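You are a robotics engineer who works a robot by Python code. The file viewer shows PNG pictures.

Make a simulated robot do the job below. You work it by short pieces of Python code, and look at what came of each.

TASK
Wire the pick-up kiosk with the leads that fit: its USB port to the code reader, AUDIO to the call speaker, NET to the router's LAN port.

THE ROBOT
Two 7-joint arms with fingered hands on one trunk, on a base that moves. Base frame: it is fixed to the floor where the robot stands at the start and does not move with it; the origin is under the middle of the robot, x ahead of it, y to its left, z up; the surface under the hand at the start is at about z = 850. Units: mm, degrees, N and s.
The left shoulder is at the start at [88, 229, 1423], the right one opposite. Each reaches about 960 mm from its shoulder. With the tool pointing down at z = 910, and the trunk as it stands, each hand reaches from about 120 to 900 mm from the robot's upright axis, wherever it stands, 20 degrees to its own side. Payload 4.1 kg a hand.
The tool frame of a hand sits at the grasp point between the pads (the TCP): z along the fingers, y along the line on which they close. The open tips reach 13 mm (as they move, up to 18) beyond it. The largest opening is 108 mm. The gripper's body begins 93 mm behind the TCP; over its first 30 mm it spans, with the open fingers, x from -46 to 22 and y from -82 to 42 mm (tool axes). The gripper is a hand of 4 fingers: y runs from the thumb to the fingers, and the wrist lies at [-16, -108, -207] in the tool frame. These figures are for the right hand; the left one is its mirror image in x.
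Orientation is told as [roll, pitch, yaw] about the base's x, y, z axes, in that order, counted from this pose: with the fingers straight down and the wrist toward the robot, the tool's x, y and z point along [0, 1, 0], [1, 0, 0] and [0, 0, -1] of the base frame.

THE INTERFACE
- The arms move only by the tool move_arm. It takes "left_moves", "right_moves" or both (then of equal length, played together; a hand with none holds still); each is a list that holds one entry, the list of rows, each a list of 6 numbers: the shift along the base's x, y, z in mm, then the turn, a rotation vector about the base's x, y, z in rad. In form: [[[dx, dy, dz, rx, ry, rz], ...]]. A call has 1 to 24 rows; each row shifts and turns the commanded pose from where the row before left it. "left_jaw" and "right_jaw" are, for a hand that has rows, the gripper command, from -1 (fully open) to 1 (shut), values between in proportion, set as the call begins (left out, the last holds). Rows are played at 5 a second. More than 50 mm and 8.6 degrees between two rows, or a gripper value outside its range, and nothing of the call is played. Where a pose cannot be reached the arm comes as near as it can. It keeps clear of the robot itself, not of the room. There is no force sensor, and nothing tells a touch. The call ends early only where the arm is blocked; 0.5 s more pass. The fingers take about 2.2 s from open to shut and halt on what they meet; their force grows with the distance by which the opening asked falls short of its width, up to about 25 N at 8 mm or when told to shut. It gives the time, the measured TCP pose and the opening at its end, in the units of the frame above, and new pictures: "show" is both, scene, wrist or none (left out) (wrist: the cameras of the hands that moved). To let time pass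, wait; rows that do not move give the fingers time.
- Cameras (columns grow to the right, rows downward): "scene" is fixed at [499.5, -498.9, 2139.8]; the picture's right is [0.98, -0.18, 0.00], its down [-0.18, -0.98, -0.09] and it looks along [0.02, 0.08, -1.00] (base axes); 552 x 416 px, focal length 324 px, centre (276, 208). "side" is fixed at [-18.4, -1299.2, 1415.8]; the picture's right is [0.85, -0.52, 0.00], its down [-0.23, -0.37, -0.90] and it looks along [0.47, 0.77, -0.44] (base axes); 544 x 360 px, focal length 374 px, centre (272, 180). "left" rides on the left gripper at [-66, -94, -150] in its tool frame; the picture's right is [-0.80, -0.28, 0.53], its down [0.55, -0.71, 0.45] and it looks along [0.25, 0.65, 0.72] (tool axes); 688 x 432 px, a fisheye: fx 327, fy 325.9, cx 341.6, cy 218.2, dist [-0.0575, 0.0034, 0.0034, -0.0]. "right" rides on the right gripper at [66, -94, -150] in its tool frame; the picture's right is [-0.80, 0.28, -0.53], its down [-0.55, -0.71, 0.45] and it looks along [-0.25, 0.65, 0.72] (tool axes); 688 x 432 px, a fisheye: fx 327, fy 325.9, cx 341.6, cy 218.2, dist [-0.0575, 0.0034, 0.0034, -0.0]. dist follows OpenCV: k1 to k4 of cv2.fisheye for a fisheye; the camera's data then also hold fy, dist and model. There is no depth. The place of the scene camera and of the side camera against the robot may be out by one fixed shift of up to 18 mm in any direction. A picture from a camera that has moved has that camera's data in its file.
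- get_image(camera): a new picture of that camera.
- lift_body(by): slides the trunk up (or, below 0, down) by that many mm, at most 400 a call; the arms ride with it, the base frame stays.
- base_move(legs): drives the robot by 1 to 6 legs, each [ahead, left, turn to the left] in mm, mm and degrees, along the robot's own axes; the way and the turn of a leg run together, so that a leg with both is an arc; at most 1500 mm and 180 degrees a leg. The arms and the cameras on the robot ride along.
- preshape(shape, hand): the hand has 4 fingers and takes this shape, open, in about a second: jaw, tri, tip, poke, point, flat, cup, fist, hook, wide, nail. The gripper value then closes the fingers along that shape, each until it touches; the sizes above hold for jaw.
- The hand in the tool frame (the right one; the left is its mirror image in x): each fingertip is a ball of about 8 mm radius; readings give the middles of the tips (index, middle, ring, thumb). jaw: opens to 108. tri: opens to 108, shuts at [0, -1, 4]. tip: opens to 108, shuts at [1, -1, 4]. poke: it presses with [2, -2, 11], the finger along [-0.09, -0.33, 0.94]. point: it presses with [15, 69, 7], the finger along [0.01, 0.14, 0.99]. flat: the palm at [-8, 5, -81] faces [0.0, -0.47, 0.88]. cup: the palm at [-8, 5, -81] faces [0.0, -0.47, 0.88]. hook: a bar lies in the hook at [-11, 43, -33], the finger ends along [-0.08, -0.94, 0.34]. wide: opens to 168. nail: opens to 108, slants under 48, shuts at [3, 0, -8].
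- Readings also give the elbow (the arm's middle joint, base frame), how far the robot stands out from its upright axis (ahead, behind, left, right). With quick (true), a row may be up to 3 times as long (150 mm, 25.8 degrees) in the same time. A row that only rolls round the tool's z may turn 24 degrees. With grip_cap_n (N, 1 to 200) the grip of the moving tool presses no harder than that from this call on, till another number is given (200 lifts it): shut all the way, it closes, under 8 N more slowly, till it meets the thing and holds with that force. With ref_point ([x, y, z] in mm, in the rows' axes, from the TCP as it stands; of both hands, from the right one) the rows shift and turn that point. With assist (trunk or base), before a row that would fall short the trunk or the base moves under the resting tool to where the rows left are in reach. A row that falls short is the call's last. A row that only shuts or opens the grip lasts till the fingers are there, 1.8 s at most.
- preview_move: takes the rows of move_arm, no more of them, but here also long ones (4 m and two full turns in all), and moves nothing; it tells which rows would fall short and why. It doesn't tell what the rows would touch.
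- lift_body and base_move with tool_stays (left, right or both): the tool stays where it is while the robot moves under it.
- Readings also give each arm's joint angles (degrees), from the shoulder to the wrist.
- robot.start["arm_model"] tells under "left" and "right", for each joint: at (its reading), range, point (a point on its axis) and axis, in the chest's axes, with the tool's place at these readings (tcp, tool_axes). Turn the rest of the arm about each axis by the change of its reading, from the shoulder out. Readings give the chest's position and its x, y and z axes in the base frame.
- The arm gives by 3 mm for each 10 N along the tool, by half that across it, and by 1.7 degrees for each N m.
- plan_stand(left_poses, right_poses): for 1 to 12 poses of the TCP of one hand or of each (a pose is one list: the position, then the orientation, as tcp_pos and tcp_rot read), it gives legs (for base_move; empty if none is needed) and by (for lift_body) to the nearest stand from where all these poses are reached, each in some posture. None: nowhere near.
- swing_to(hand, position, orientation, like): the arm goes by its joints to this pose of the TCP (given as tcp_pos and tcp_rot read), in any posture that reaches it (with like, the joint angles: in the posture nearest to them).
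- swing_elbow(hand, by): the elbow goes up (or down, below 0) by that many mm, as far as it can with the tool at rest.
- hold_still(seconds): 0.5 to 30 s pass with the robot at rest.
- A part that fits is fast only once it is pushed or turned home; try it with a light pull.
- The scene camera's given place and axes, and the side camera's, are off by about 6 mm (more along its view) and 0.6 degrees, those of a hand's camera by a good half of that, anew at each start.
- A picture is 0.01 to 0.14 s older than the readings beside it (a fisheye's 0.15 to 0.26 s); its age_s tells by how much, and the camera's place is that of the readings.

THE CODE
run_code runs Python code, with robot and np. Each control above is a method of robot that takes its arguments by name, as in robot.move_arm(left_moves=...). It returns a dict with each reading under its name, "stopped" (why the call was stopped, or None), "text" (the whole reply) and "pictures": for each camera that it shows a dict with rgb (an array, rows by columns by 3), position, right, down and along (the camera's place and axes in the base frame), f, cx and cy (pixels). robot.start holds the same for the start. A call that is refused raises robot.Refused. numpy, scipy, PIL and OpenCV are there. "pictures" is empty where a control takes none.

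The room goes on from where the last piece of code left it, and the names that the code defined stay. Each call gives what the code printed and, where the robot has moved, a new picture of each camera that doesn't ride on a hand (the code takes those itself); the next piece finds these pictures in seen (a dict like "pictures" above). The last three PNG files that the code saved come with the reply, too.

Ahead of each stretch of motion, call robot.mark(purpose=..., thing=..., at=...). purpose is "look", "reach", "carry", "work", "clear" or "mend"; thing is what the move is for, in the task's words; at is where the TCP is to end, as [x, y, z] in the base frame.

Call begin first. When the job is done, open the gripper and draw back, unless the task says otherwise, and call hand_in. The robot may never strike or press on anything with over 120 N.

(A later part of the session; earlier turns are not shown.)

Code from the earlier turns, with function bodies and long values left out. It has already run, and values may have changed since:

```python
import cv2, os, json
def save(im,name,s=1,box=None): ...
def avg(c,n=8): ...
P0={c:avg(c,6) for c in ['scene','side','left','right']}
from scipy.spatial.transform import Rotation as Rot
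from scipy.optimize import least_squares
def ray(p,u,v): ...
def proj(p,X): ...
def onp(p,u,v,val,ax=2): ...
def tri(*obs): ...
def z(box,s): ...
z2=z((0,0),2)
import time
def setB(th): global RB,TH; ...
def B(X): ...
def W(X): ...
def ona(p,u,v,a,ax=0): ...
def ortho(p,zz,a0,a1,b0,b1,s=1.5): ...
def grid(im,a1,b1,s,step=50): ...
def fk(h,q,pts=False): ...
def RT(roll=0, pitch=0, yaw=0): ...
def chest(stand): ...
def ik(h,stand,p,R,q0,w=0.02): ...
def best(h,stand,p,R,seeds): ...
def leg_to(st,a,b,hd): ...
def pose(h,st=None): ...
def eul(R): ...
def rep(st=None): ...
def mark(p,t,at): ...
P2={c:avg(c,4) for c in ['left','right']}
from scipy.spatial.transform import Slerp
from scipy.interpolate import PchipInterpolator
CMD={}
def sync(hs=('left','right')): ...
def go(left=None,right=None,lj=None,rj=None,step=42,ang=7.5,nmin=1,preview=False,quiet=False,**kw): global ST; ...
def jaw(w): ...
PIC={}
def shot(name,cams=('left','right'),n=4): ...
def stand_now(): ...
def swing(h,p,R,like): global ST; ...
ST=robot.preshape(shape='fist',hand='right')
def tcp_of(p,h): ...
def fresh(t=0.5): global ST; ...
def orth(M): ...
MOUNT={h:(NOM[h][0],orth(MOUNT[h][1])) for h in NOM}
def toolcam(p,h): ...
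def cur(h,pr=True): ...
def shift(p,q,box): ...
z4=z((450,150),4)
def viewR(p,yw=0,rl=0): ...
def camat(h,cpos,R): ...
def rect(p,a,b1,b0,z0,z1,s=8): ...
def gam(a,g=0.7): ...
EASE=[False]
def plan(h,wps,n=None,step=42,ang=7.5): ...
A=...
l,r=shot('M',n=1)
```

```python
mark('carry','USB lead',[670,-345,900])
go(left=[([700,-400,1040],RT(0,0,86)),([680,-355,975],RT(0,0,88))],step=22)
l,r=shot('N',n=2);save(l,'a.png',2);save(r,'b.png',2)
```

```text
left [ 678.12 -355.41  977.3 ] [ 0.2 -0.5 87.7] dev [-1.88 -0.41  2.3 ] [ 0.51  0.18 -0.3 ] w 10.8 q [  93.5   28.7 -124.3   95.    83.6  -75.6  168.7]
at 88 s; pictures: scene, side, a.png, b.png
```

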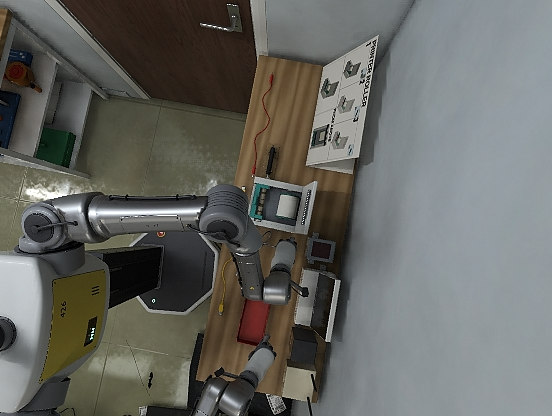

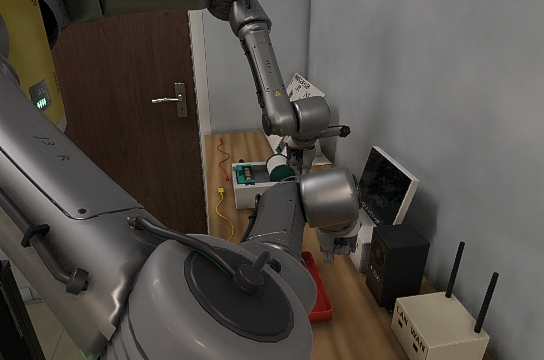

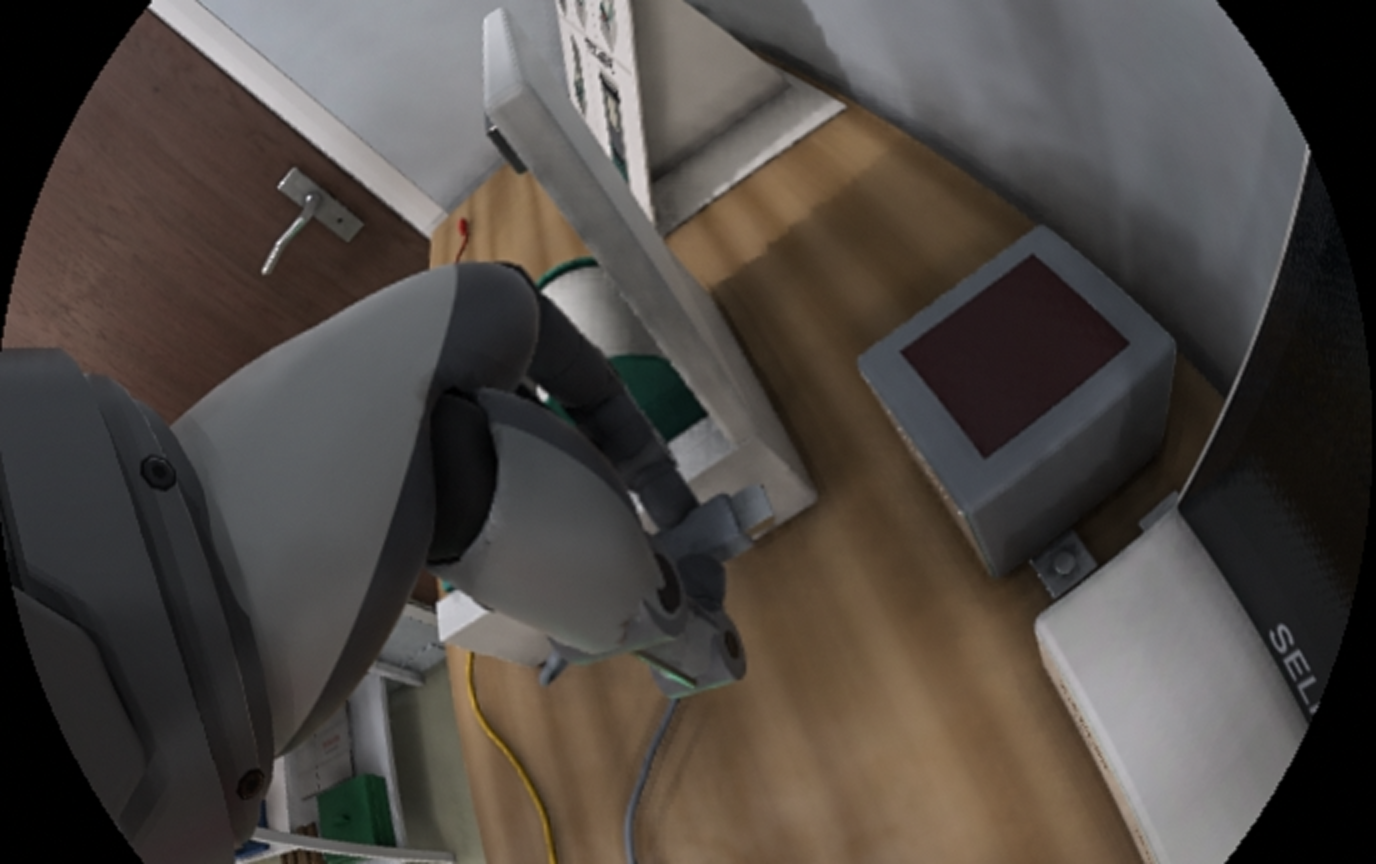

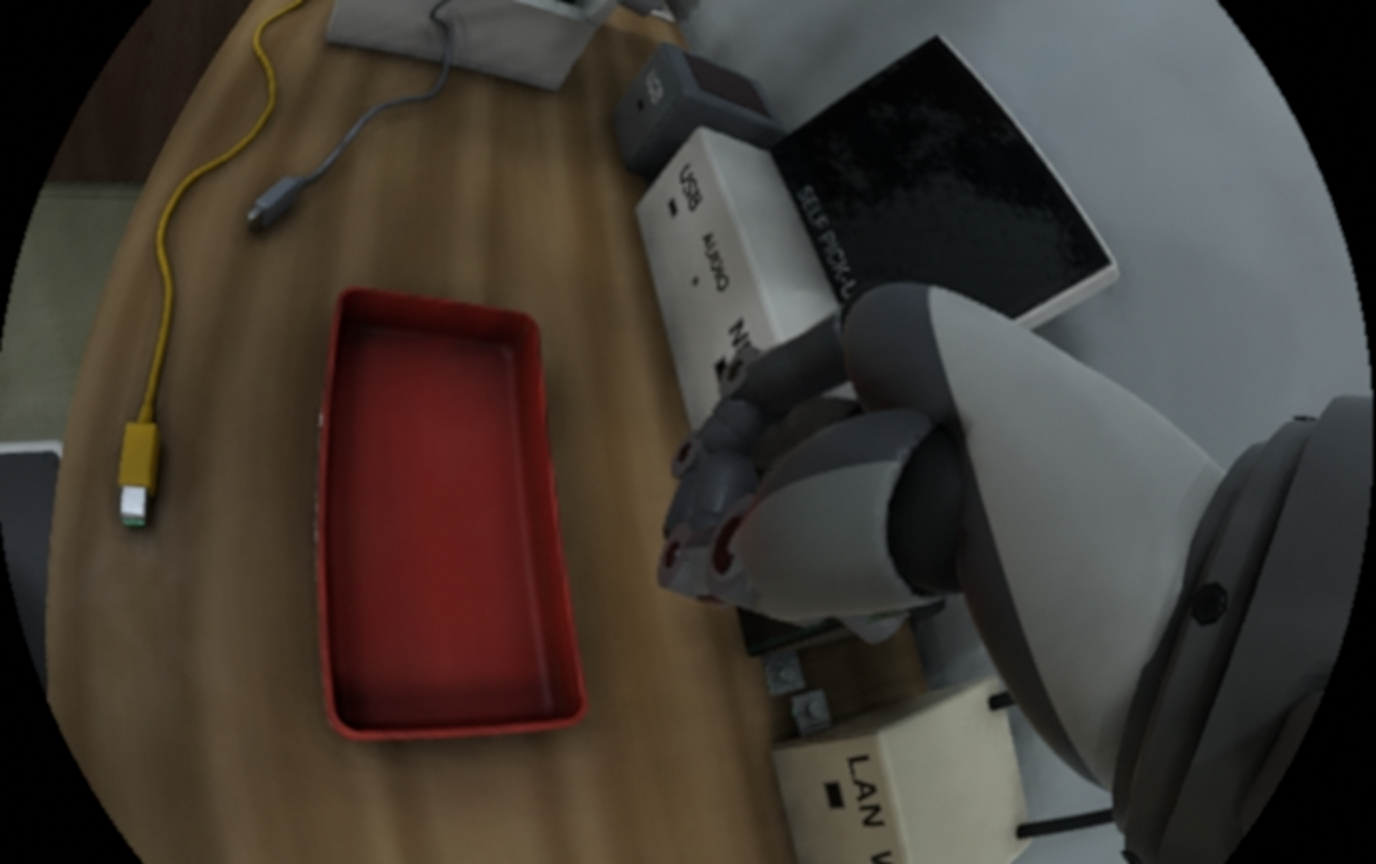

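```python
OBS={'table':[425,890,-900,420,800,850],'tray':[548,652,-730,-538,850,871],'kiosk':[750,870,-613,-412,850,931],'screen':[810,885,-613,-412,930,1080],'spk':[750,835,-724,-648,850,996],'router':[750,862,-882,-766,850,915],'ant':[835,862,-880,-770,900,1040],'reader':[750,852,-375,-298,850,932],'prn':[503,708,-286,-105,850,922],'roll':[610,700,-250,-140,900,968],'lid':[690,735,-286,-105,920,1088],'wall':[890,1000,-2000,500,0,2500],'sheet':[698,890,-10,420,850,1130],'roller':[530,582,-100,55,850,882]}
def handpts(h):
    s=1 if h=='right' else -1
    P_=[(0,14,-8,9),(0,-14,-9,9),(3,-36,-22,11),(5,-42,-52,15),(5,-35,-85,20),(6,32,-25,10),(8,35,-55,10),(10,33,-88,12),(-10,35,-35,10),(-28,35,-40,10),(-10,0,-35,10),(-28,0,-40,10),(-32,32,-88,12),(-14,0,-110,36),(-16,-45,-135,36),(-16,-70,-160,38),(66,-94,-150,24),(30,-90,-160,12),(-16,-108,-207,70)]
    P_=np.array(P_,float);P_[:,0]*=s;return P_
def spheres(h,p,R,Ps=None):
    H=handpts(h);S_=np.c_[H[:,:3]@R.T+p,H[:,3]]
    if Ps is not None:
        S_=np.vstack([S_]+[[*(Ps[5]+(Ps[3]-Ps[5])*u),62] for u in np.linspace(.15,1,7)]+[[*(Ps[3]+(Ps[1]-Ps[3])*u),60] for u in np.linspace(.2,.8,4)])
    return S_
def clear(S_):
    o=[]
    for n,b in OBS.items():
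        b=np.array(b,float).reshape(3,2);d=np.linalg.norm(np.maximum(0,np.maximum(b[:,0]-S_[:,:3],S_[:,:3]-b[:,1])),axis=1)-S_[:,3];i=d.argmin();o.append((round(d[i]),n,int(i)))
    return sorted(o)[:2]
def armsph(h):
    q=np.array(ST[h+'_joint angles']);c,Rc=chest(stand_now());T,Rq,Ps=fk(h,q,True);p,R=pose(h);return spheres(h,p,R,Ps@Rc.T+c)
def check(h,wps,n=8,other=None):
    E=EASE[0];EASE[0]=False;rows,_=plan(h,wps,n);EASE[0]=E
    p,R=CMD[h];q=np.array(ST[h+'_joint angles']);sn=stand_now()
    O=other if other is not None else armsph('left' if h=='right' else 'right')
    for r_ in rows:
        p=p+B(r_[:3]);R=Rot.from_rotvec(B(r_[3:])).as_matrix()@R
        q,e,m,Ps=ik(h,sn,p,R,q);S_=spheres(h,p,R,Ps)
        dd=(np.linalg.norm(S_[:,None,:3]-O[None,:,:3],axis=2)-S_[:,None,3]-O[None,:,3]).min()
        print(p.round(),q.round(),'err',round(e,1),'mrg',round(m),clear(S_),'arms',round(dd))
    return S_
Rv=viewR(15,-5);pv,qv=camat('right',(678,-655,988),Rv)
Rm=Slerp([0,1],Rot.from_matrix([CMD['right'][1],Rv]))(.5).as_matrix()
print(np.degrees(Rot.from_matrix(Rv@CMD['right'][1].T).as_rotvec()))
pm=np.array([580,-770,1085])-Rm@np.array([-16,-108,-207])
A=dict(left=[([662,-345,897],RT(0,0,90))],right=[(pm,Rm),(pv,Rv)])
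SL=check('left',A['left'],4);check('right',A['right'],10,SL)
go(**A,preview=True)
```

```text
[ 44.48 122.2  -96.39]
[ 676. -352.  956.] [  77.   33. -105.   92.   70.  -91.  165.] err 0.1 mrg 7 [(22, 'lid', 7), (51, 'screen', 16)] arms 155
[ 671. -350.  936.] [ 71.  33. -99.  90.  63. -95. 163.] err 0.1 mrg 9 [(20, 'lid', 7), (41, 'prn', 5)] arms 149
[ 666. -348.  916.] [ 66.  32. -95.  88.  59. -97. 162.] err 0.1 mrg 10 [(19, 'lid', 7), (25, 'prn', 5)] arms 144
[ 662. -345.  897.] [ 62.  31. -92.  86.  55. -98. 161.] err 0.1 mrg 11 [(16, 'prn', 8), (20, 'lid', 7)] arms 140
[ 605. -679.  953.] [ 40.  53. -67. 115.  49. -46.  35.] err 0.0 mrg 29 [(78, 'spk', 12), (80, 'tray', 0)] arms 132
[ 577. -658.  947.] [ 37.  51. -65. 115.  55. -48.  45.] err 0.0 mrg 29 [(72, 'tray', 0), (88, 'spk', 12)] arms 131
[ 556. -637.  942.] [ 35.  49. -62. 114.  61. -49.  54.] err 0.0 mrg 30 [(64, 'tray', 0), (85, 'table', 0)] arms 134
[ 544. -615.  938.] [ 33.  46. -60. 111.  67. -49.  62.] err 0.0 mrg 33 [(49, 'tray', 9), (70, 'table', 9)] arms 140
[ 539. -593.  937.] [ 30.  44. -57. 108.  73. -48.  70.] err 0.0 mrg 36 [(35, 'tray', 9), (56, 'table', 9)] arms 135
[ 543. -571.  937.] [ 28.  40. -55. 105.  79. -47.  78.] err 0.0 mrg 39 [(24, 'tray', 9), (45, 'table', 9)] arms 128
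[ 553. -549.  936.] [ 26.  37. -52. 101.  83. -46.  87.] err 0.0 mrg 43 [(15, 'tray', 9), (36, 'table', 9)] arms 125
[ 570. -526.  936.] [ 24.  32. -49.  97.  86. -45.  96.] err 0.0 mrg 47 [(6, 'tray', 12), (27, 'table', 12)] arms 105
[ 595. -504.  936.] [ 23.  27. -45.  93.  87. -43. 106.] err 0.0 mrg 50 [(0, 'tray', 12), (21, 'table', 12)] arms 85
[ 627. -481.  936.] [ 23.  22. -42.  88.  86. -41. 118.] err 0.0 mrg 45 [(-2, 'tray', 7), (19, 'table', 7)] arms 71
32 every row is in reach
left fingertips at the last pose, as now bent (base frame): [[507.0, -544.0, 920.0], [492.0, -555.0, 975.0], [474.0, -551.0, 983.0], [499.0, -568.0, 921.0]]
right fingertips at the last pose, as now bent (base frame): [[371.0, -698.0, 928.0], [343.0, -747.0, 933.0], [326.0, -751.0, 931.0], [372.0, -712.0, 920.0]]
at 88 s; pictures: scene, side
```

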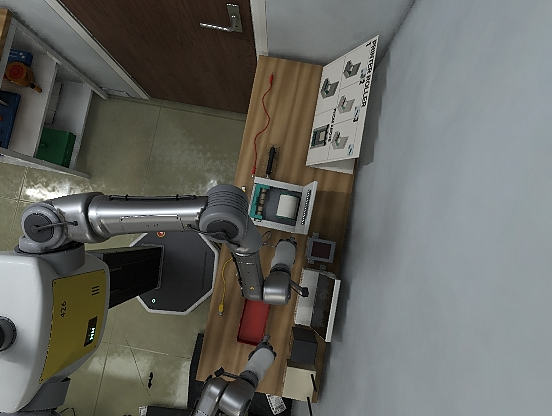

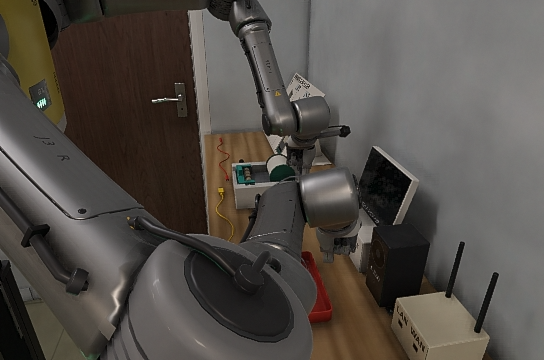

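```python
for pp,yw,rl in [(15,0,15),(20,0,15),(20,5,20),(25,0,20),(22,0,25)]:
    Rv=viewR(pp,yw,rl);pv,qv=camat('right',(682,-640,972),Rv)
    q,e,m,Ps=ik('right',stand_now(),pv,Rv,np.array([23,22,-42,88,86,-41,125.]));S_=spheres('right',pv,Rv,Ps)
    dd=(np.linalg.norm(S_[:,None,:3]-SL[None,:,:3],axis=2)-S_[:,None,3]-SL[None,:,3]).min()
    print(pp,yw,rl,pv.round(),q.round(),clear(S_),round(dd),proj(qv,W([750,-336,889])).round(),Ps[5].round())
```

```text
15 0 15 [ 605. -471.  939.] [ 25.  22. -42.  87.  95. -50. 125.] [(1, 'tray', 7), (22, 'table', 7)] 68 [154. 194.] [ 602. -699.  992.]
20 0 15 [ 609. -467.  953.] [ 24.  20. -39.  86.  98. -51. 121.] [(9, 'tray', 7), (30, 'table', 7)] 56 [169. 171.] [ 601. -698.  987.]
20 5 20 [ 593. -474.  960.] [ 25.  22. -39.  86. 102. -57. 123.] [(16, 'tray', 7), (37, 'table', 7)] 56 [136. 166.] [ 608. -705.  994.]
25 0 20 [ 613. -464.  974.] [ 23.  19. -36.  86. 102. -52. 123.] [(25, 'tray', 7), (44, 'spk', 16)] 40 [176. 151.] [ 601. -698.  990.]
22 0 25 [ 609. -466.  972.] [ 25.  21. -40.  87. 103. -51. 130.] [(27, 'tray', 7), (44, 'spk', 16)] 41 [158. 170.] [ 604. -698.  999.]
at 88 s; pictures: none, as the robot has not moved
```

```python
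def via(h,p1,R1,lift=0):
    p0,R0_=CMD[h];w=np.array([-16*(1 if h=='right' else -1),-108,-207])
    Rm=Slerp([0,1],Rot.from_matrix([R0_,R1]))(.5).as_matrix()
    return ((p0+R0_@w+p1+R1@w)/2+[0,0,lift]-Rm@w,Rm)
RV=viewR(22,0,25);pv,qv=camat('right',(682,-645,969),RV)
print(np.degrees(Rot.from_matrix(RV@CMD['right'][1].T).as_rotvec()))
Rv0=viewR(15,-5);Rm=Slerp([0,1],Rot.from_matrix([CMD['right'][1],Rv0]))(.55).as_matrix()
pm=np.array([590,-770,1095])-Rm@np.array([-16,-108,-207])
A=dict(left=[([662,-343,893],RT(0,0,90))],right=[(pm,Rm),(pv,RV)])
check('right',A['right'],8,SL)
```

```text
[ -22.93 -144.86  102.98]
[ 602. -670.  959.] [ 40.  53. -66. 115.  53. -47.  39.] err 0.0 mrg 29 [(75, 'spk', 12), (85, 'tray', 0)] arms 127
[ 573. -640.  958.] [ 38.  50. -63. 113.  63. -49.  52.] err 0.0 mrg 31 [(81, 'tray', 0), (86, 'spk', 12)] arms 125
[ 555. -611.  958.] [ 35.  47. -60. 111.  71. -49.  65.] err 0.0 mrg 33 [(66, 'tray', 9), (87, 'table', 9)] arms 131
[ 550. -582.  958.] [ 32.  44. -56. 108.  79. -48.  77.] err 0.0 mrg 36 [(49, 'tray', 9), (70, 'table', 9)] arms 129
[ 553. -553.  959.] [ 31.  39. -53. 102.  89. -51.  87.] err 0.0 mrg 42 [(38, 'tray', 9), (59, 'table', 9)] arms 111
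[ 563. -525.  962.] [ 28.  33. -48.  96.  97. -53.  99.] err 0.0 mrg 48 [(29, 'tray', 12), (50, 'table', 12)] arms 86
[ 581. -498.  965.] [ 26.  28. -44.  91. 102. -53. 113.] err 0.0 mrg 51 [(25, 'tray', 7), (46, 'table', 7)] arms 64
[ 609. -471.  969.] [ 26.  24. -42.  87. 107. -49. 128.] err 0.0 mrg 44 [(24, 'tray', 7), (44, 'spk', 16)] arms 46
at 88 s; pictures: none, as the robot has not moved
```

```python
EASE[0]=False
go(**A,ang=8.3)
l,r=shot('O',n=6);save(l,'a.png',2);save(r,'b.png',2);save(gam(r['rgb']),'c.png',10,(110,110,230,220))
```

```text
left [ 659.47 -344.18  893.4 ] [ 0.3 -0.2 89.7] dev [-2.53 -1.18  0.4 ] [ 0.2  0.3 -0.3] w 10.9 q [  80.8   27.6 -119.9   88.6   74.8  -78.   170.5]
right [ 609.6  -468.51  968.7 ] [-129.1   56.9  136.2] dev [ 0.51  2.2  -0.13] [0.32 0.08 0.18] w 0.0 q [ 29.9  26.9 -48.7  87.5 113.1 -43.4 126.2]
at 94 s; pictures: scene, side, a.png, b.png, c.png
```

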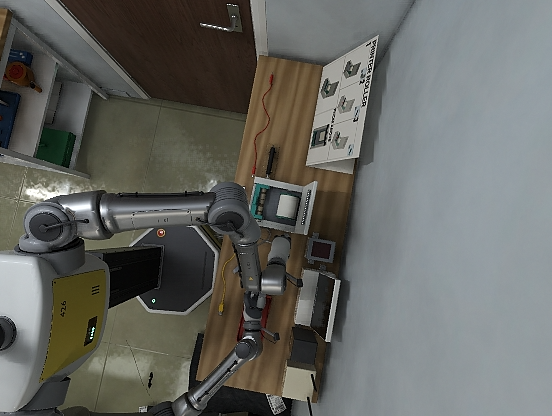

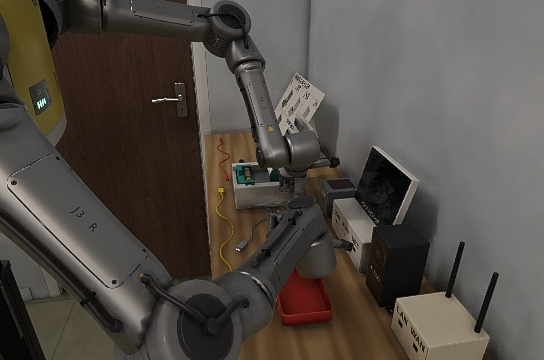

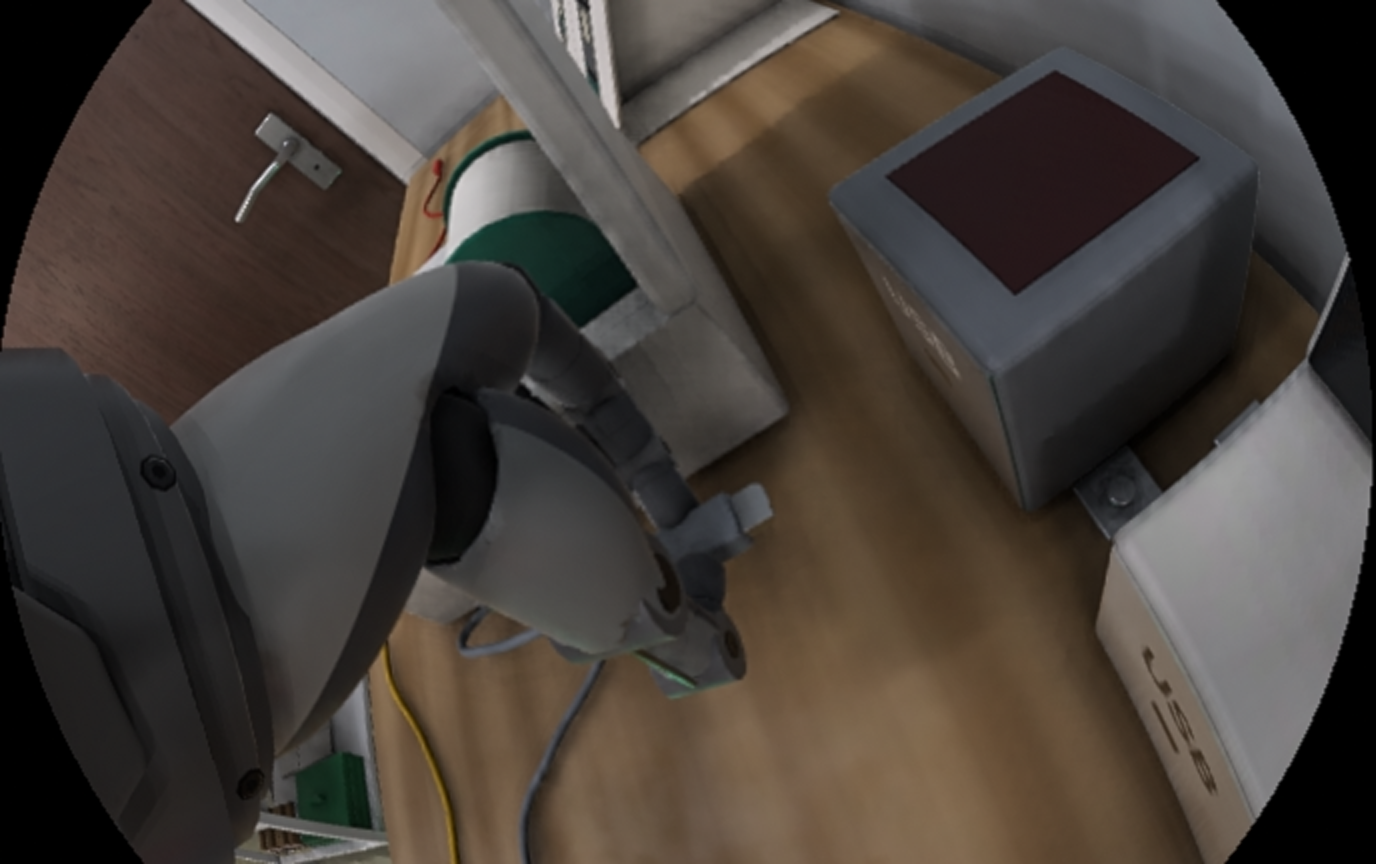

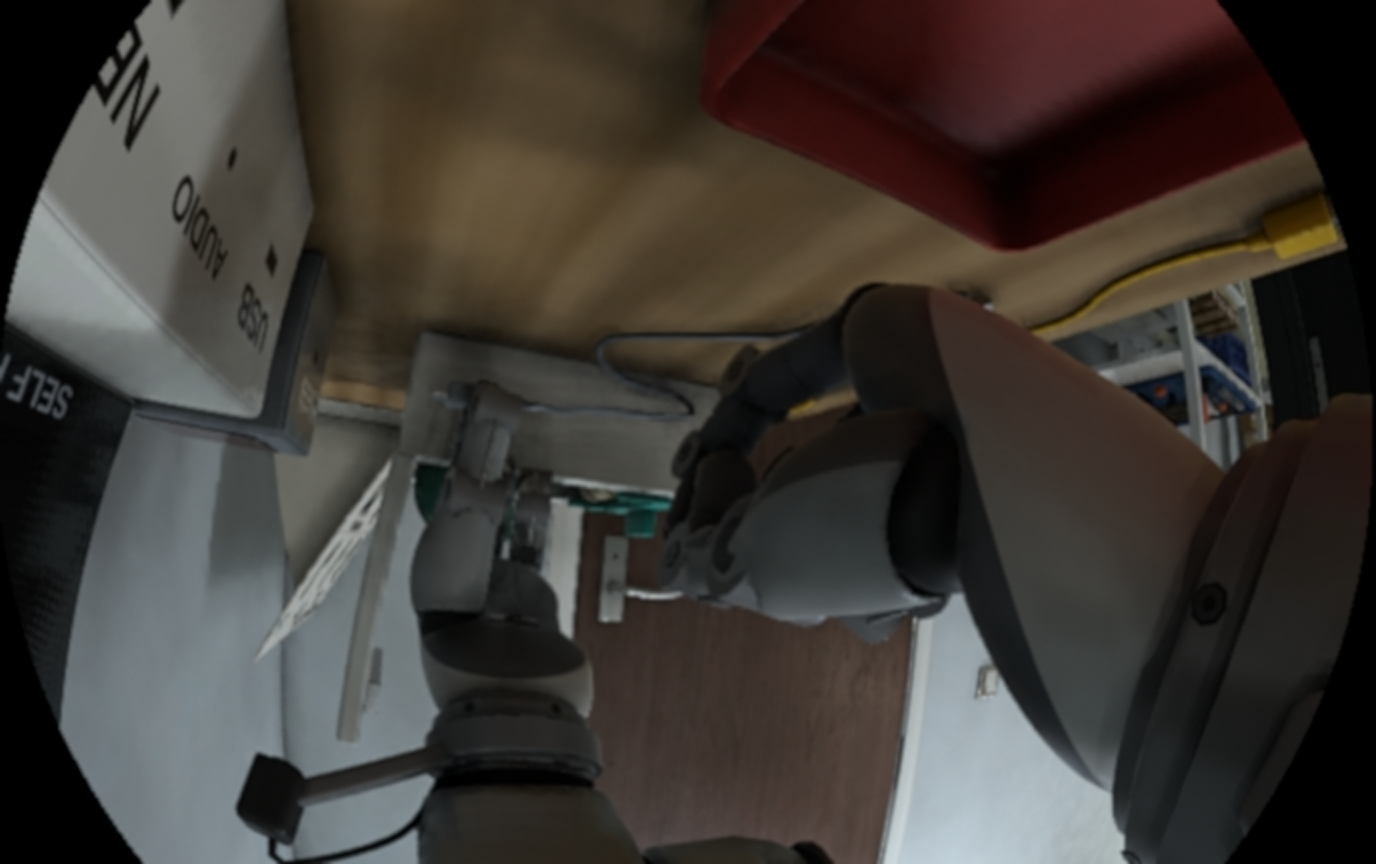

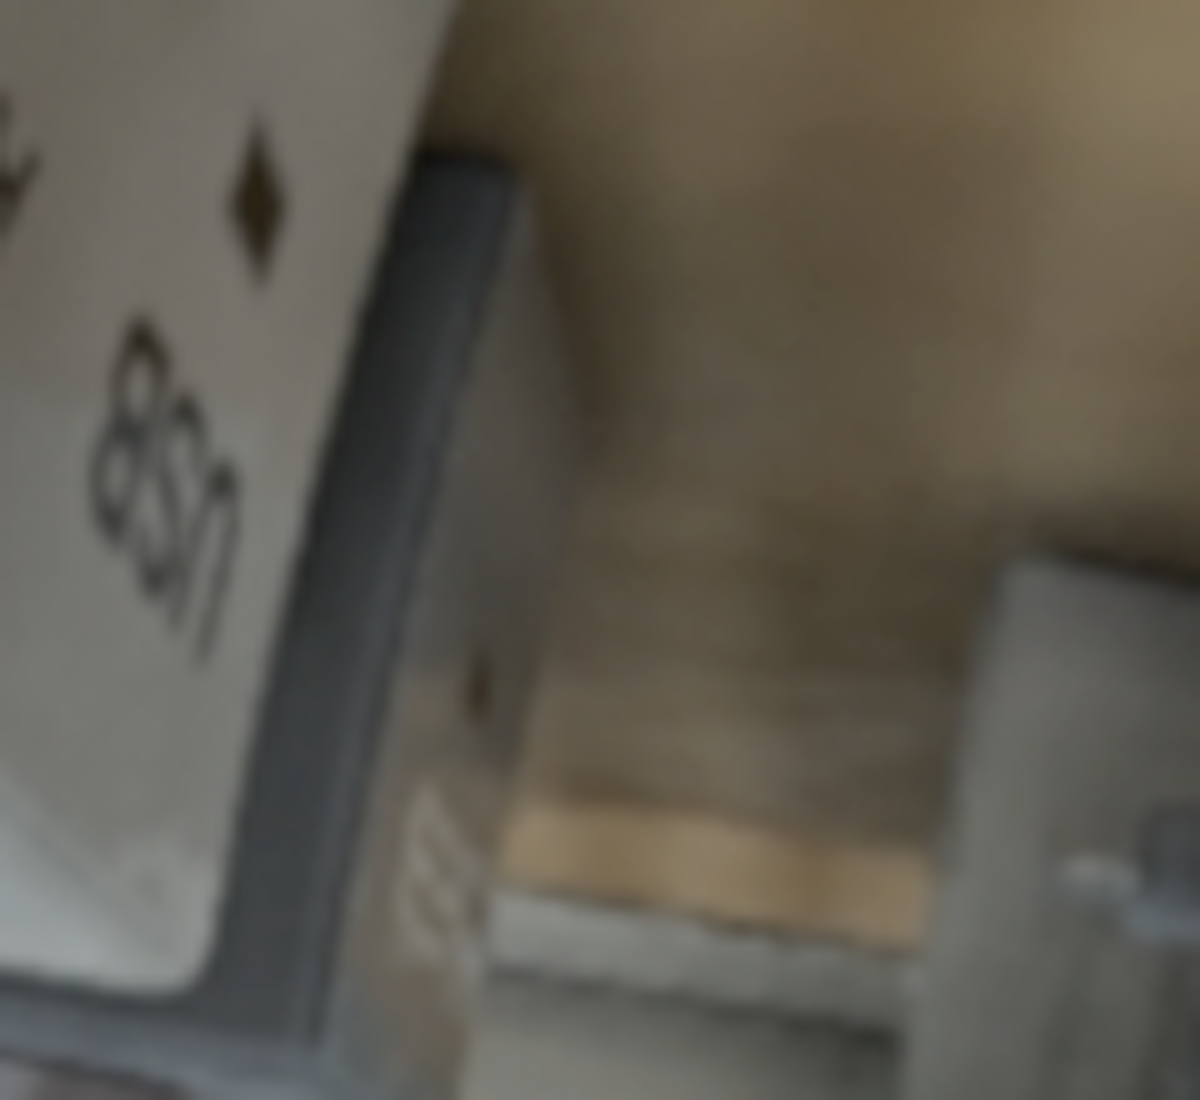

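```python
PIC['2l']=P2['left'];PIC['2r']=P2['right'];PIC['0l']=P0['left'];PIC['0r']=P0['right']
HH={'l':'left','r':'right'}
OB={}
def add(k,zf,**d):
    for n,uv in d.items(): OB[(k,n)]=(np.array(zf(*uv)),0.7)
add('2l',z2,kU=(797,714),kN=(926,661),LAN=(1148,531),WAN=(1196,500))
add('Al',z2,kA=(1211,238),kN=(1250,205))
add('Ll',z2,kU=(1079,505),kA=(1127,556),kN=(1173,607),wFL=(976,365),wBL=(1026,319),wBR=(1067,350),wFR=(1017,401))
add('Ml',z2,wFL=(804,370),wBL=(879,307),wBR=(932,351),wFR=(852,423))
add('Nl',z2,wFL=(901,352),wBL=(1032,254),wBR=(1129,343),wFR=(986,459))
add('Ol',z2,wFL=(887,177),wBL=(1054,70),wBR=(1199,158),wFR=(1016,295),kU=(1167,727))
add('Il',z4,wBL=(457,182),wBR=(533,140),kU=(710,235),kN=(845,147))
add('2r',z2,kU=(160,145),kA=(182,167),kN=(208,192),LAN=(326,301),WAN=(361,332))
add('Ar',z2,kU=(528,208),kA=(560,267),kN=(598,335))
add('Gr',z2,kU=(982,680),kA=(966,845))
add('Kr',z2,kA=(911,740),wFL=(860,231))
add('Lr',z2,rU=(641,104),kU=(673,208),kA=(695,281),LAN=(835,794),wFL=(684,52))
add('Or',z2,kU=(271,260),kA=(231,159),rU=(316,357))
LM=dict(kU=[750,-452,888],kA=[750,-514,887],kN=[750,-576,886],LAN=[750,-795,880],WAN=[750,-847,880],rU=[750,-336,889],wFL=[765,-310,931],wFR=[765,-362,931],wBL=[835,-310,931],wBR=[835,-362,931])
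LM={k:np.array(v,float) for k,v in LM.items()}
MC={'left':np.zeros(6),'right':np.zeros(6)};PC={}
def rv(v): return Rot.from_rotvec(np.radians(v)).as_matrix()
TCP0={}
def tcp(k,pc=None):
    if k not in TCP0 or TCP0[k][2] is not PIC[k]:
        t,R=tcp_of(PIC[k],HH[k[-1]]);TCP0[k]=(B(t),orth(RB.T@R),PIC[k])
    t,R,_=TCP0[k];c=PC.get(k,np.zeros(6)) if pc is None else pc
    return t+c[:3],rv(c[3:])@R
def cam(k,mc=None,pc=None):
    # corrected camera, in the BENCH frame
    h=HH[k[-1]];m=MC[h] if mc is None else mc;t,R=tcp(k,pc)
    q=dict(PIC[k]);q['position']=t+R@(MOUNT[h][0]+m[:3]);q['right'],q['down'],q['along']=(R@rv(m[3:])@MOUNT[h][1]).T
    return q
def struct(Lm):
    s=[(Lm['wFL'][2]-Lm[n][2])/.05 for n in ['wFR','wBL','wBR']]+list((Lm['wFL']+Lm['wBR']-Lm['wFR']-Lm['wBL'])[:2]/.05)+[np.dot(Lm['wFL']-Lm['wFR'],Lm['wBL']-Lm['wFL'])/60/.05]
    s+=list((Lm['kU']+Lm['kN']-2*Lm['kA'])/[.05,.3,.3])+[(Lm['kU'][2]-Lm['kN'][2])/.3,(Lm['LAN'][2]-Lm['WAN'][2])/.1,(Lm['LAN'][0]-Lm['WAN'][0])/1.5]
    return s
EXTRA=[]
def BA(pr=True,sp=(0.8,0.15),fixL=False):
    ks=sorted({k for k,n in OB});ns=sorted({n for k,n in OB})
    x0=np.r_[MC['left'],MC['right'],np.concatenate([PC.get(k,np.zeros(6)) for k in ks]),np.concatenate([LM[n] for n in ns])]
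    byk={k:[n for kk,n in OB if kk==k] for k in ks}
    def un(x):
        return {'left':x[:6],'right':x[6:12]},{k:x[12+6*i:18+6*i] for i,k in enumerate(ks)},{**LM,**{n:x[12+6*len(ks)+3*i:15+6*len(ks)+3*i] for i,n in enumerate(ns)}}
    def f(x,det=False):
        m,pc,Lm=un(x);r=[];D_={}
        for k in ks:
            c=cam(k,m[HH[k[-1]]],pc[k]);uv=np.atleast_2d(proj(c,np.array([Lm[n] for n in byk[k]])))
            for n,u in zip(byk[k],uv): e=u-OB[(k,n)][0];D_[(k,n)]=e;r+=list(e/OB[(k,n)][1])
            r+=list(pc[k]/([sp[0]]*3+[sp[1]]*3))
        for h in m: r+=list(m[h]/([3]*3+[.4]*3))
        r+=struct(Lm)
        for g in EXTRA: r+=list(g(m,pc,Lm))
        return D_ if det else np.array(r)
    s=least_squares(f,x0,loss='soft_l1',f_scale=2,max_nfev=25,x_scale='jac');m,pc,Lm=un(s.x)
    MC.update(m);PC.update(pc);LM.update(Lm);D_=f(s.x,True)
    if pr:
        print('cost',round(s.cost,1),'n',len(OB),'rms',np.sqrt(np.mean([e@e for e in D_.values()])).round(2));print(MC)
        sd=np.sqrt(np.diag(np.linalg.inv(s.jac.T@s.jac)));print('sd mount',sd[:12])
        for n in ns: print(n,LM[n])
        print('worst',[(k,e.round(1).tolist()) for k,e in sorted(D_.items(),key=lambda t:-np.linalg.norm(t[1])/OB[t[0]][1])[:6]])
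        print('pose corr rms',np.sqrt(np.mean([PC[k]**2 for k in ks],0)))
t0=time.time();BA();print(time.time()-t0)
```

```text
cost 13.1 n 50 rms 0.41
{'left': array([1.84, 1.56, 1.21, 0.09, 0.36, 0.32]), 'right': array([2.58, 4.52, 1.  , 0.02, 0.03, 0.14])}
sd mount [1.17 1.52 1.42 0.16 0.16 0.16 1.17 1.26 0.96 0.18 0.18 0.2 ]
LAN [ 745.05 -795.37  887.85]
WAN [ 743.96 -848.76  887.85]
kA [ 748.19 -511.12  888.06]
kN [ 747.07 -573.22  888.08]
kU [ 749.31 -449.02  887.99]
rU [ 751.24 -328.    887.28]
wBL [ 835.14 -304.75  933.74]
wBR [ 834.36 -360.01  933.74]
wFL [ 768.42 -303.8   933.74]
wFR [ 767.63 -359.06  933.74]
worst [(('Ll', 'wBL'), [-1.0, -0.7]), (('Ll', 'wFR'), [1.0, 0.4]), (('Ml', 'wFR'), [-0.9, 0.1]), (('2l', 'kN'), [-0.2, -0.8]), (('Ml', 'wBL'), [0.3, -0.7]), (('2l', 'LAN'), [0.6, 0.1])]
pose corr rms [0.24 0.18 0.13 0.03 0.04 0.03]
3.417201519012451
at 94 s; pictures: none, as the robot has not moved
```

```python
def rays(c,U,V):
    xd=(U-c['cx'])/c['f'];yd=(V-c['cy'])/c['fy'];td=np.hypot(xd,yd)+1e-12;k=c['dist'];t=td.copy()
    for i in range(6): t=t-(t*(1+k[0]*t**2+k[1]*t**4+k[2]*t**6)-td)/(1+3*k[0]*t**2+5*k[1]*t**4+7*k[2]*t**6)
    s=np.sin(t)/td
    return (s*xd)[...,None]*c['right']+(s*yd)[...,None]*c['down']+np.cos(t)[...,None]*c['along']
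FY=np.radians(-0.9);NN=np.array([np.cos(FY),np.sin(FY),0]);TT=np.array([-np.sin(FY),np.cos(FY),0]);ZZ=np.array([0,0,1.])
def rectT(w,h): return lambda s,t:1.-((abs(s)<w/2)&(abs(t)<h/2))
def discT(d): return lambda s,t:1.-(s*s+t*t<d*d/4)
def cornT(a,b): return lambda s,t:1.-((a*s>0)&(b*t>0))
TP={'kU':(TT,ZZ,rectT(13.2,5.6),12,8),'rU':(TT,ZZ,rectT(13.2,5.6),12,8),'kA':(TT,ZZ,discT(4.5),8,8),'kN':(TT,ZZ,rectT(13,9),12,9),'LAN':(TT,ZZ,rectT(13,9),12,9),'WAN':(TT,ZZ,rectT(13,9),12,9),
 'wFL':(NN,TT,cornT(1,-1),8,8),'wFR':(NN,TT,cornT(1,1),8,8),'wBL':(NN,TT,cornT(-1,-1),8,8),'wBR':(NN,TT,cornT(-1,1),8,8)}
BL={'l':0.7,'r':1.05}
def gray(k): return PIC[k]['rgb'].astype(np.float32)@np.array([.3,.59,.11],np.float32)
def match(k,n,rad=3,SS=4):
    c=cam(k);X=LM[n];e1,e2,T,h1,h2=TP[n];nr=np.cross(e1,e2)
    dv=X-c['position']
    cs=abs(dv@nr)/np.linalg.norm(dv)
    if (abs(nr[0])>.5 and dv[0]<0) or (abs(nr[2])>.5 and dv[2]>0) or cs<.12: return None
    cor=proj(c,[X+i*h1*e1+j*h2*e2 for i in(-1,1) for j in(-1,1)]);lo=np.floor(cor.min(0)).astype(int)-rad-5;hi=np.ceil(cor.max(0)).astype(int)+rad+5
    if lo.min()+rad<0 or hi[0]-rad>687 or hi[1]-rad>431 or np.hypot(*(cor-[341.6,218.2]).T).max()>338: return None
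    U,V=np.meshgrid(np.arange(lo[0]*SS,hi[0]*SS+1)/SS,np.arange(lo[1]*SS,hi[1]*SS+1)/SS);d=rays(c,U,V)
    Pw=c['position']+d*((dv@nr)/(d@nr))[...,None]-X;s=Pw@e1;t=Pw@e2
    M=cv2.GaussianBlur(T(s,t).astype(np.float32),(0,0),BL[k[-1]]*SS);mask=(abs(s)<h1)&(abs(t)<h2)
    g=gray(k);uu=U[mask].astype(np.float32);vv=V[mask].astype(np.float32);m=M[mask]
    if len(m)>6000: uu,vv,m=uu[::3],vv[::3],m[::3]
    if len(m)<150: return None
    Q=np.linalg.qr(np.c_[np.ones(len(m)),uu-uu.mean(),vv-vv.mean()])[0];m=m-Q@(Q.T@m);m/=np.linalg.norm(m)+1e-9
    from scipy.ndimage import map_coordinates,spline_filter
    gs=spline_filter(g,3)
    def ncc(dl):
        a=map_coordinates(gs,[vv+dl[1],uu+dl[0]],order=3,prefilter=False);a=a-Q@(Q.T@a);return float(a@m/(np.linalg.norm(a)+1e-9))
    cand=[(ncc((i,j)),i,j) for i in range(-rad,rad+1) for j in range(-rad,rad+1)];_,i,j=max(cand)
    from scipy.optimize import minimize
    o=minimize(lambda x:-ncc(x),[i,j],method='Nelder-Mead',options=dict(xatol=.01,fatol=1e-5,initial_simplex=[[i,j],[i+.5,j],[i,j+.5]]))
    return proj(c,X)+o.x,-o.fun,o.x
def auto(keys,names=None,rad=3,thr=.9,pr=True):
    for k in keys:
        out=[]
        for n in names or TP:
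            r=match(k,n,rad)
            if r and r[1]>thr and abs(r[2]).max()<rad+.5:
                OB[(k,n)]=(r[0],0.15 if r[1]>.96 else 0.3);out.append((n,round(r[1],2),r[2].round(1).tolist()))
        if pr: print(k,out)
t0=time.time()
auto(['2l','Al','Il','Ll','Ml','Nl','Ol','2r','Ar','Gr','Hr','Ir','Kr','Lr','Or']);print(time.time()-t0)
BA()
```

```text
2l [('kU', np.float64(0.94), [-1.8, -1.6]), ('rU', np.float64(0.92), [-1.6, -2.8]), ('kA', np.float64(0.98), [-0.6, -2.1]), ('kN', np.float64(0.98), [-1.0, -1.9]), ('LAN', np.float64(0.98), [-0.4, -0.6]), ('WAN', np.float64(0.98), [-1.0, -0.2])]
Al [('kA', np.float64(0.97), [-0.1, -0.0]), ('kN', np.float64(0.99), [-0.2, 0.1])]
Il [('kU', np.float64(0.98), [-0.0, 0.6]), ('kA', np.float64(0.92), [0.2, 0.8]), ('kN', np.float64(0.95), [0.2, 0.8]), ('wBL', np.float64(0.99), [-0.2, 0.1]), ('wBR', np.float64(0.99), [-0.1, 0.1])]
Ll [('kU', np.float64(0.98), [-0.5, 0.5]), ('rU', np.float64(0.95), [0.6, 1.0]), ('kA', np.float64(0.97), [-0.7, 0.4]), ('kN', np.float64(0.99), [-0.4, 0.7]), ('wFL', np.float64(0.99), [-0.5, -0.0]), ('wFR', np.float64(0.99), [-0.4, 0.4]), ('wBL', np.float64(1.0), [0.1, -0.1]), ('wBR', np.float64(0.99), [0.3, 0.2])]
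Ml [('wFL', np.float64(0.99), [-0.6, -0.3]), ('wFR', np.float64(0.99), [-0.5, 0.2]), ('wBL', np.float64(0.99), [0.0, -0.4]), ('wBR', np.float64(0.99), [0.4, -0.0])]
Nl [('wFL', np.float64(0.99), [-1.2, -0.4]), ('wFR', np.float64(0.99), [-0.8, 0.6]), ('wBL', np.float64(0.99), [0.0, -0.7]), ('wBR', np.float64(0.99), [0.7, -0.1])]
Ol [('kU', np.float64(0.97), [-0.9, -0.1]), ('rU', np.float64(0.94), [1.6, 2.2]), ('wFL', np.float64(0.99), [-1.6, -0.3]), ('wFR', np.float64(0.99), [-1.0, 0.7]), ('wBL', np.float64(0.99), [0.1, -0.5]), ('wBR', np.float64(0.98), [1.3, 0.2])]
2r [('kU', np.float64(0.97), [0.1, -0.4]), ('rU', np.float64(0.97), [0.8, -0.2]), ('kA', np.float64(0.99), [0.2, -0.3]), ('kN', np.float64(0.99), [0.4, -0.5]), ('LAN', np.float64(0.99), [-0.2, -0.2]), ('WAN', np.float64(0.99), [-0.6, -0.8]), ('wFR', np.float64(0.99), [0.1, -0.1]), ('wBL', np.float64(0.98), [2.8, -2.7]), ('wBR', np.float64(0.99), [0.3, -0.3])]
Ar [('kU', np.float64(0.99), [-0.3, -0.4]), ('kA', np.float64(1.0), [-0.2, -0.3]), ('kN', np.float64(1.0), [-0.0, -0.4]), ('wFR', np.float64(0.99), [-0.7, -0.2]), ('wBL', np.float64(0.98), [3.2, -2.0]), ('wBR', np.float64(0.99), [-0.1, -0.1])]
Gr []
Hr [('kU', np.float64(0.98), [-0.8, 3.1])]
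Ir []
Kr [('kA', np.float64(1.0), [0.6, -0.1]), ('wFL', np.float64(0.99), [-1.5, -1.2]), ('wBL', np.float64(1.0), [-0.0, -0.5])]
Lr [('kU', np.float64(0.99), [-0.4, -0.3]), ('rU', np.float64(0.99), [-0.1, 0.2]), ('kA', np.float64(1.0), [-0.2, -0.3]), ('LAN', np.float64(1.0), [-0.3, 0.1]), ('wFL', np.float64(0.95), [-1.4, -0.6]), ('wFR', np.float64(0.99), [-0.6, 0.2]), ('wBL', np.float64(0.97), [3.5, -0.0]), ('wBR', np.float64(0.96), [-0.1, 0.1])]
Or [('kU', np.float64(0.99), [0.5, 0.2]), ('rU', np.float64(0.94), [-0.1, 0.1]), ('kA', np.float64(0.97), [0.1, -0.2])]
4.583243370056152
cost 194.5 n 67 rms 0.74
{'left': array([ 3.15, -0.84,  1.12,  0.04,  0.05,  0.22]), 'right': array([2.22, 4.06, 0.47, 0.06, 0.03, 0.19])}
sd mount [0.84 1.14 1.01 0.12 0.1  0.12 0.77 0.84 0.75 0.1  0.12 0.12]
LAN [ 743.09 -796.46  889.8 ]
WAN [ 742.41 -848.32  889.8 ]
kA [ 747.62 -512.77  888.86]
kN [ 746.63 -574.93  888.99]
kU [ 748.61 -450.54  888.72]
rU [ 750.67 -332.2   888.43]
wBL [ 835.81 -305.62  933.94]
wBR [ 834.82 -362.02  933.9 ]
wFL [ 767.61 -304.42  933.91]
wFR [ 766.63 -360.82  933.9 ]
worst [(('Lr', 'wBL'), [-3.5, -0.1]), (('Ar', 'wBL'), [-3.1, 1.4]), (('2r', 'wBL'), [-2.2, 2.1]), (('2l', 'rU'), [1.1, 0.2]), (('2l', 'kA'), [-0.4, 0.1]), (('Lr', 'wFR'), [-0.1, -0.3])]
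pose corr rms [0.34 0.54 0.39 0.09 0.05 0.08]
at 94 s; pictures: none, as the robot has not moved
```

```python
for k in list(OB):
    if (k[0][-1]=='r' and k[1][0]=='w') or k==('2l','rU'): del OB[k]
auto(['Gr','Hr','Ir'],['kU','kA'],rad=6)
BA()
def plugfront():
    # first guess of the tongue's tip in the tool frame, from the own camera
    pass
c=cam('Ol');t,R=tcp('Ol');print(t,eul(R),CMD['left'][0])
save(PIC['Ol'],'a.png',14,(320,230,400,310));save(gam(PIC['Or']['rgb']),'b.png',16,(205,175,285,235))
```

```text
Gr []
Hr [('kU', np.float64(0.98), [-0.0, 0.1])]
Ir []
cost 22.4 n 54 rms 0.16
{'left': array([ 2.19, -0.06,  1.12,  0.1 ,  0.11,  0.07]), 'right': array([ 2.57,  4.14,  0.65,  0.02, -0.06,  0.19])}
sd mount [0.87 1.14 1.15 0.12 0.1  0.13 0.88 0.93 0.77 0.13 0.14 0.15]
LAN [ 743.8  -796.19  889.36]
WAN [ 743.13 -848.04  889.36]
kA [ 748.36 -512.27  888.66]
kN [ 747.46 -574.4   888.74]
kU [ 749.25 -450.05  888.61]
rU [ 750.96 -332.05  888.62]
wBL [ 835.46 -305.32  934.34]
wBR [ 834.73 -361.49  934.35]
wFL [ 767.57 -304.39  934.35]
wFR [ 766.82 -360.54  934.36]
worst [(('2l', 'kU'), [0.8, -0.3]), (('2l', 'kA'), [-0.3, 0.2]), (('Ol', 'wBR'), [-0.2, -0.0]), (('2r', 'rU'), [-0.2, 0.0]), (('Ll', 'kA'), [0.2, 0.1]), (('Il', 'wBR'), [0.2, -0.0])]
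pose corr rms [0.35 0.5  0.31 0.03 0.02 0.06]
[ 661.92 -344.26  894.87] [ 0.23  0.06 89.65] [ 662. -343.  893.]
at 94 s; pictures: a.png, b.png
```

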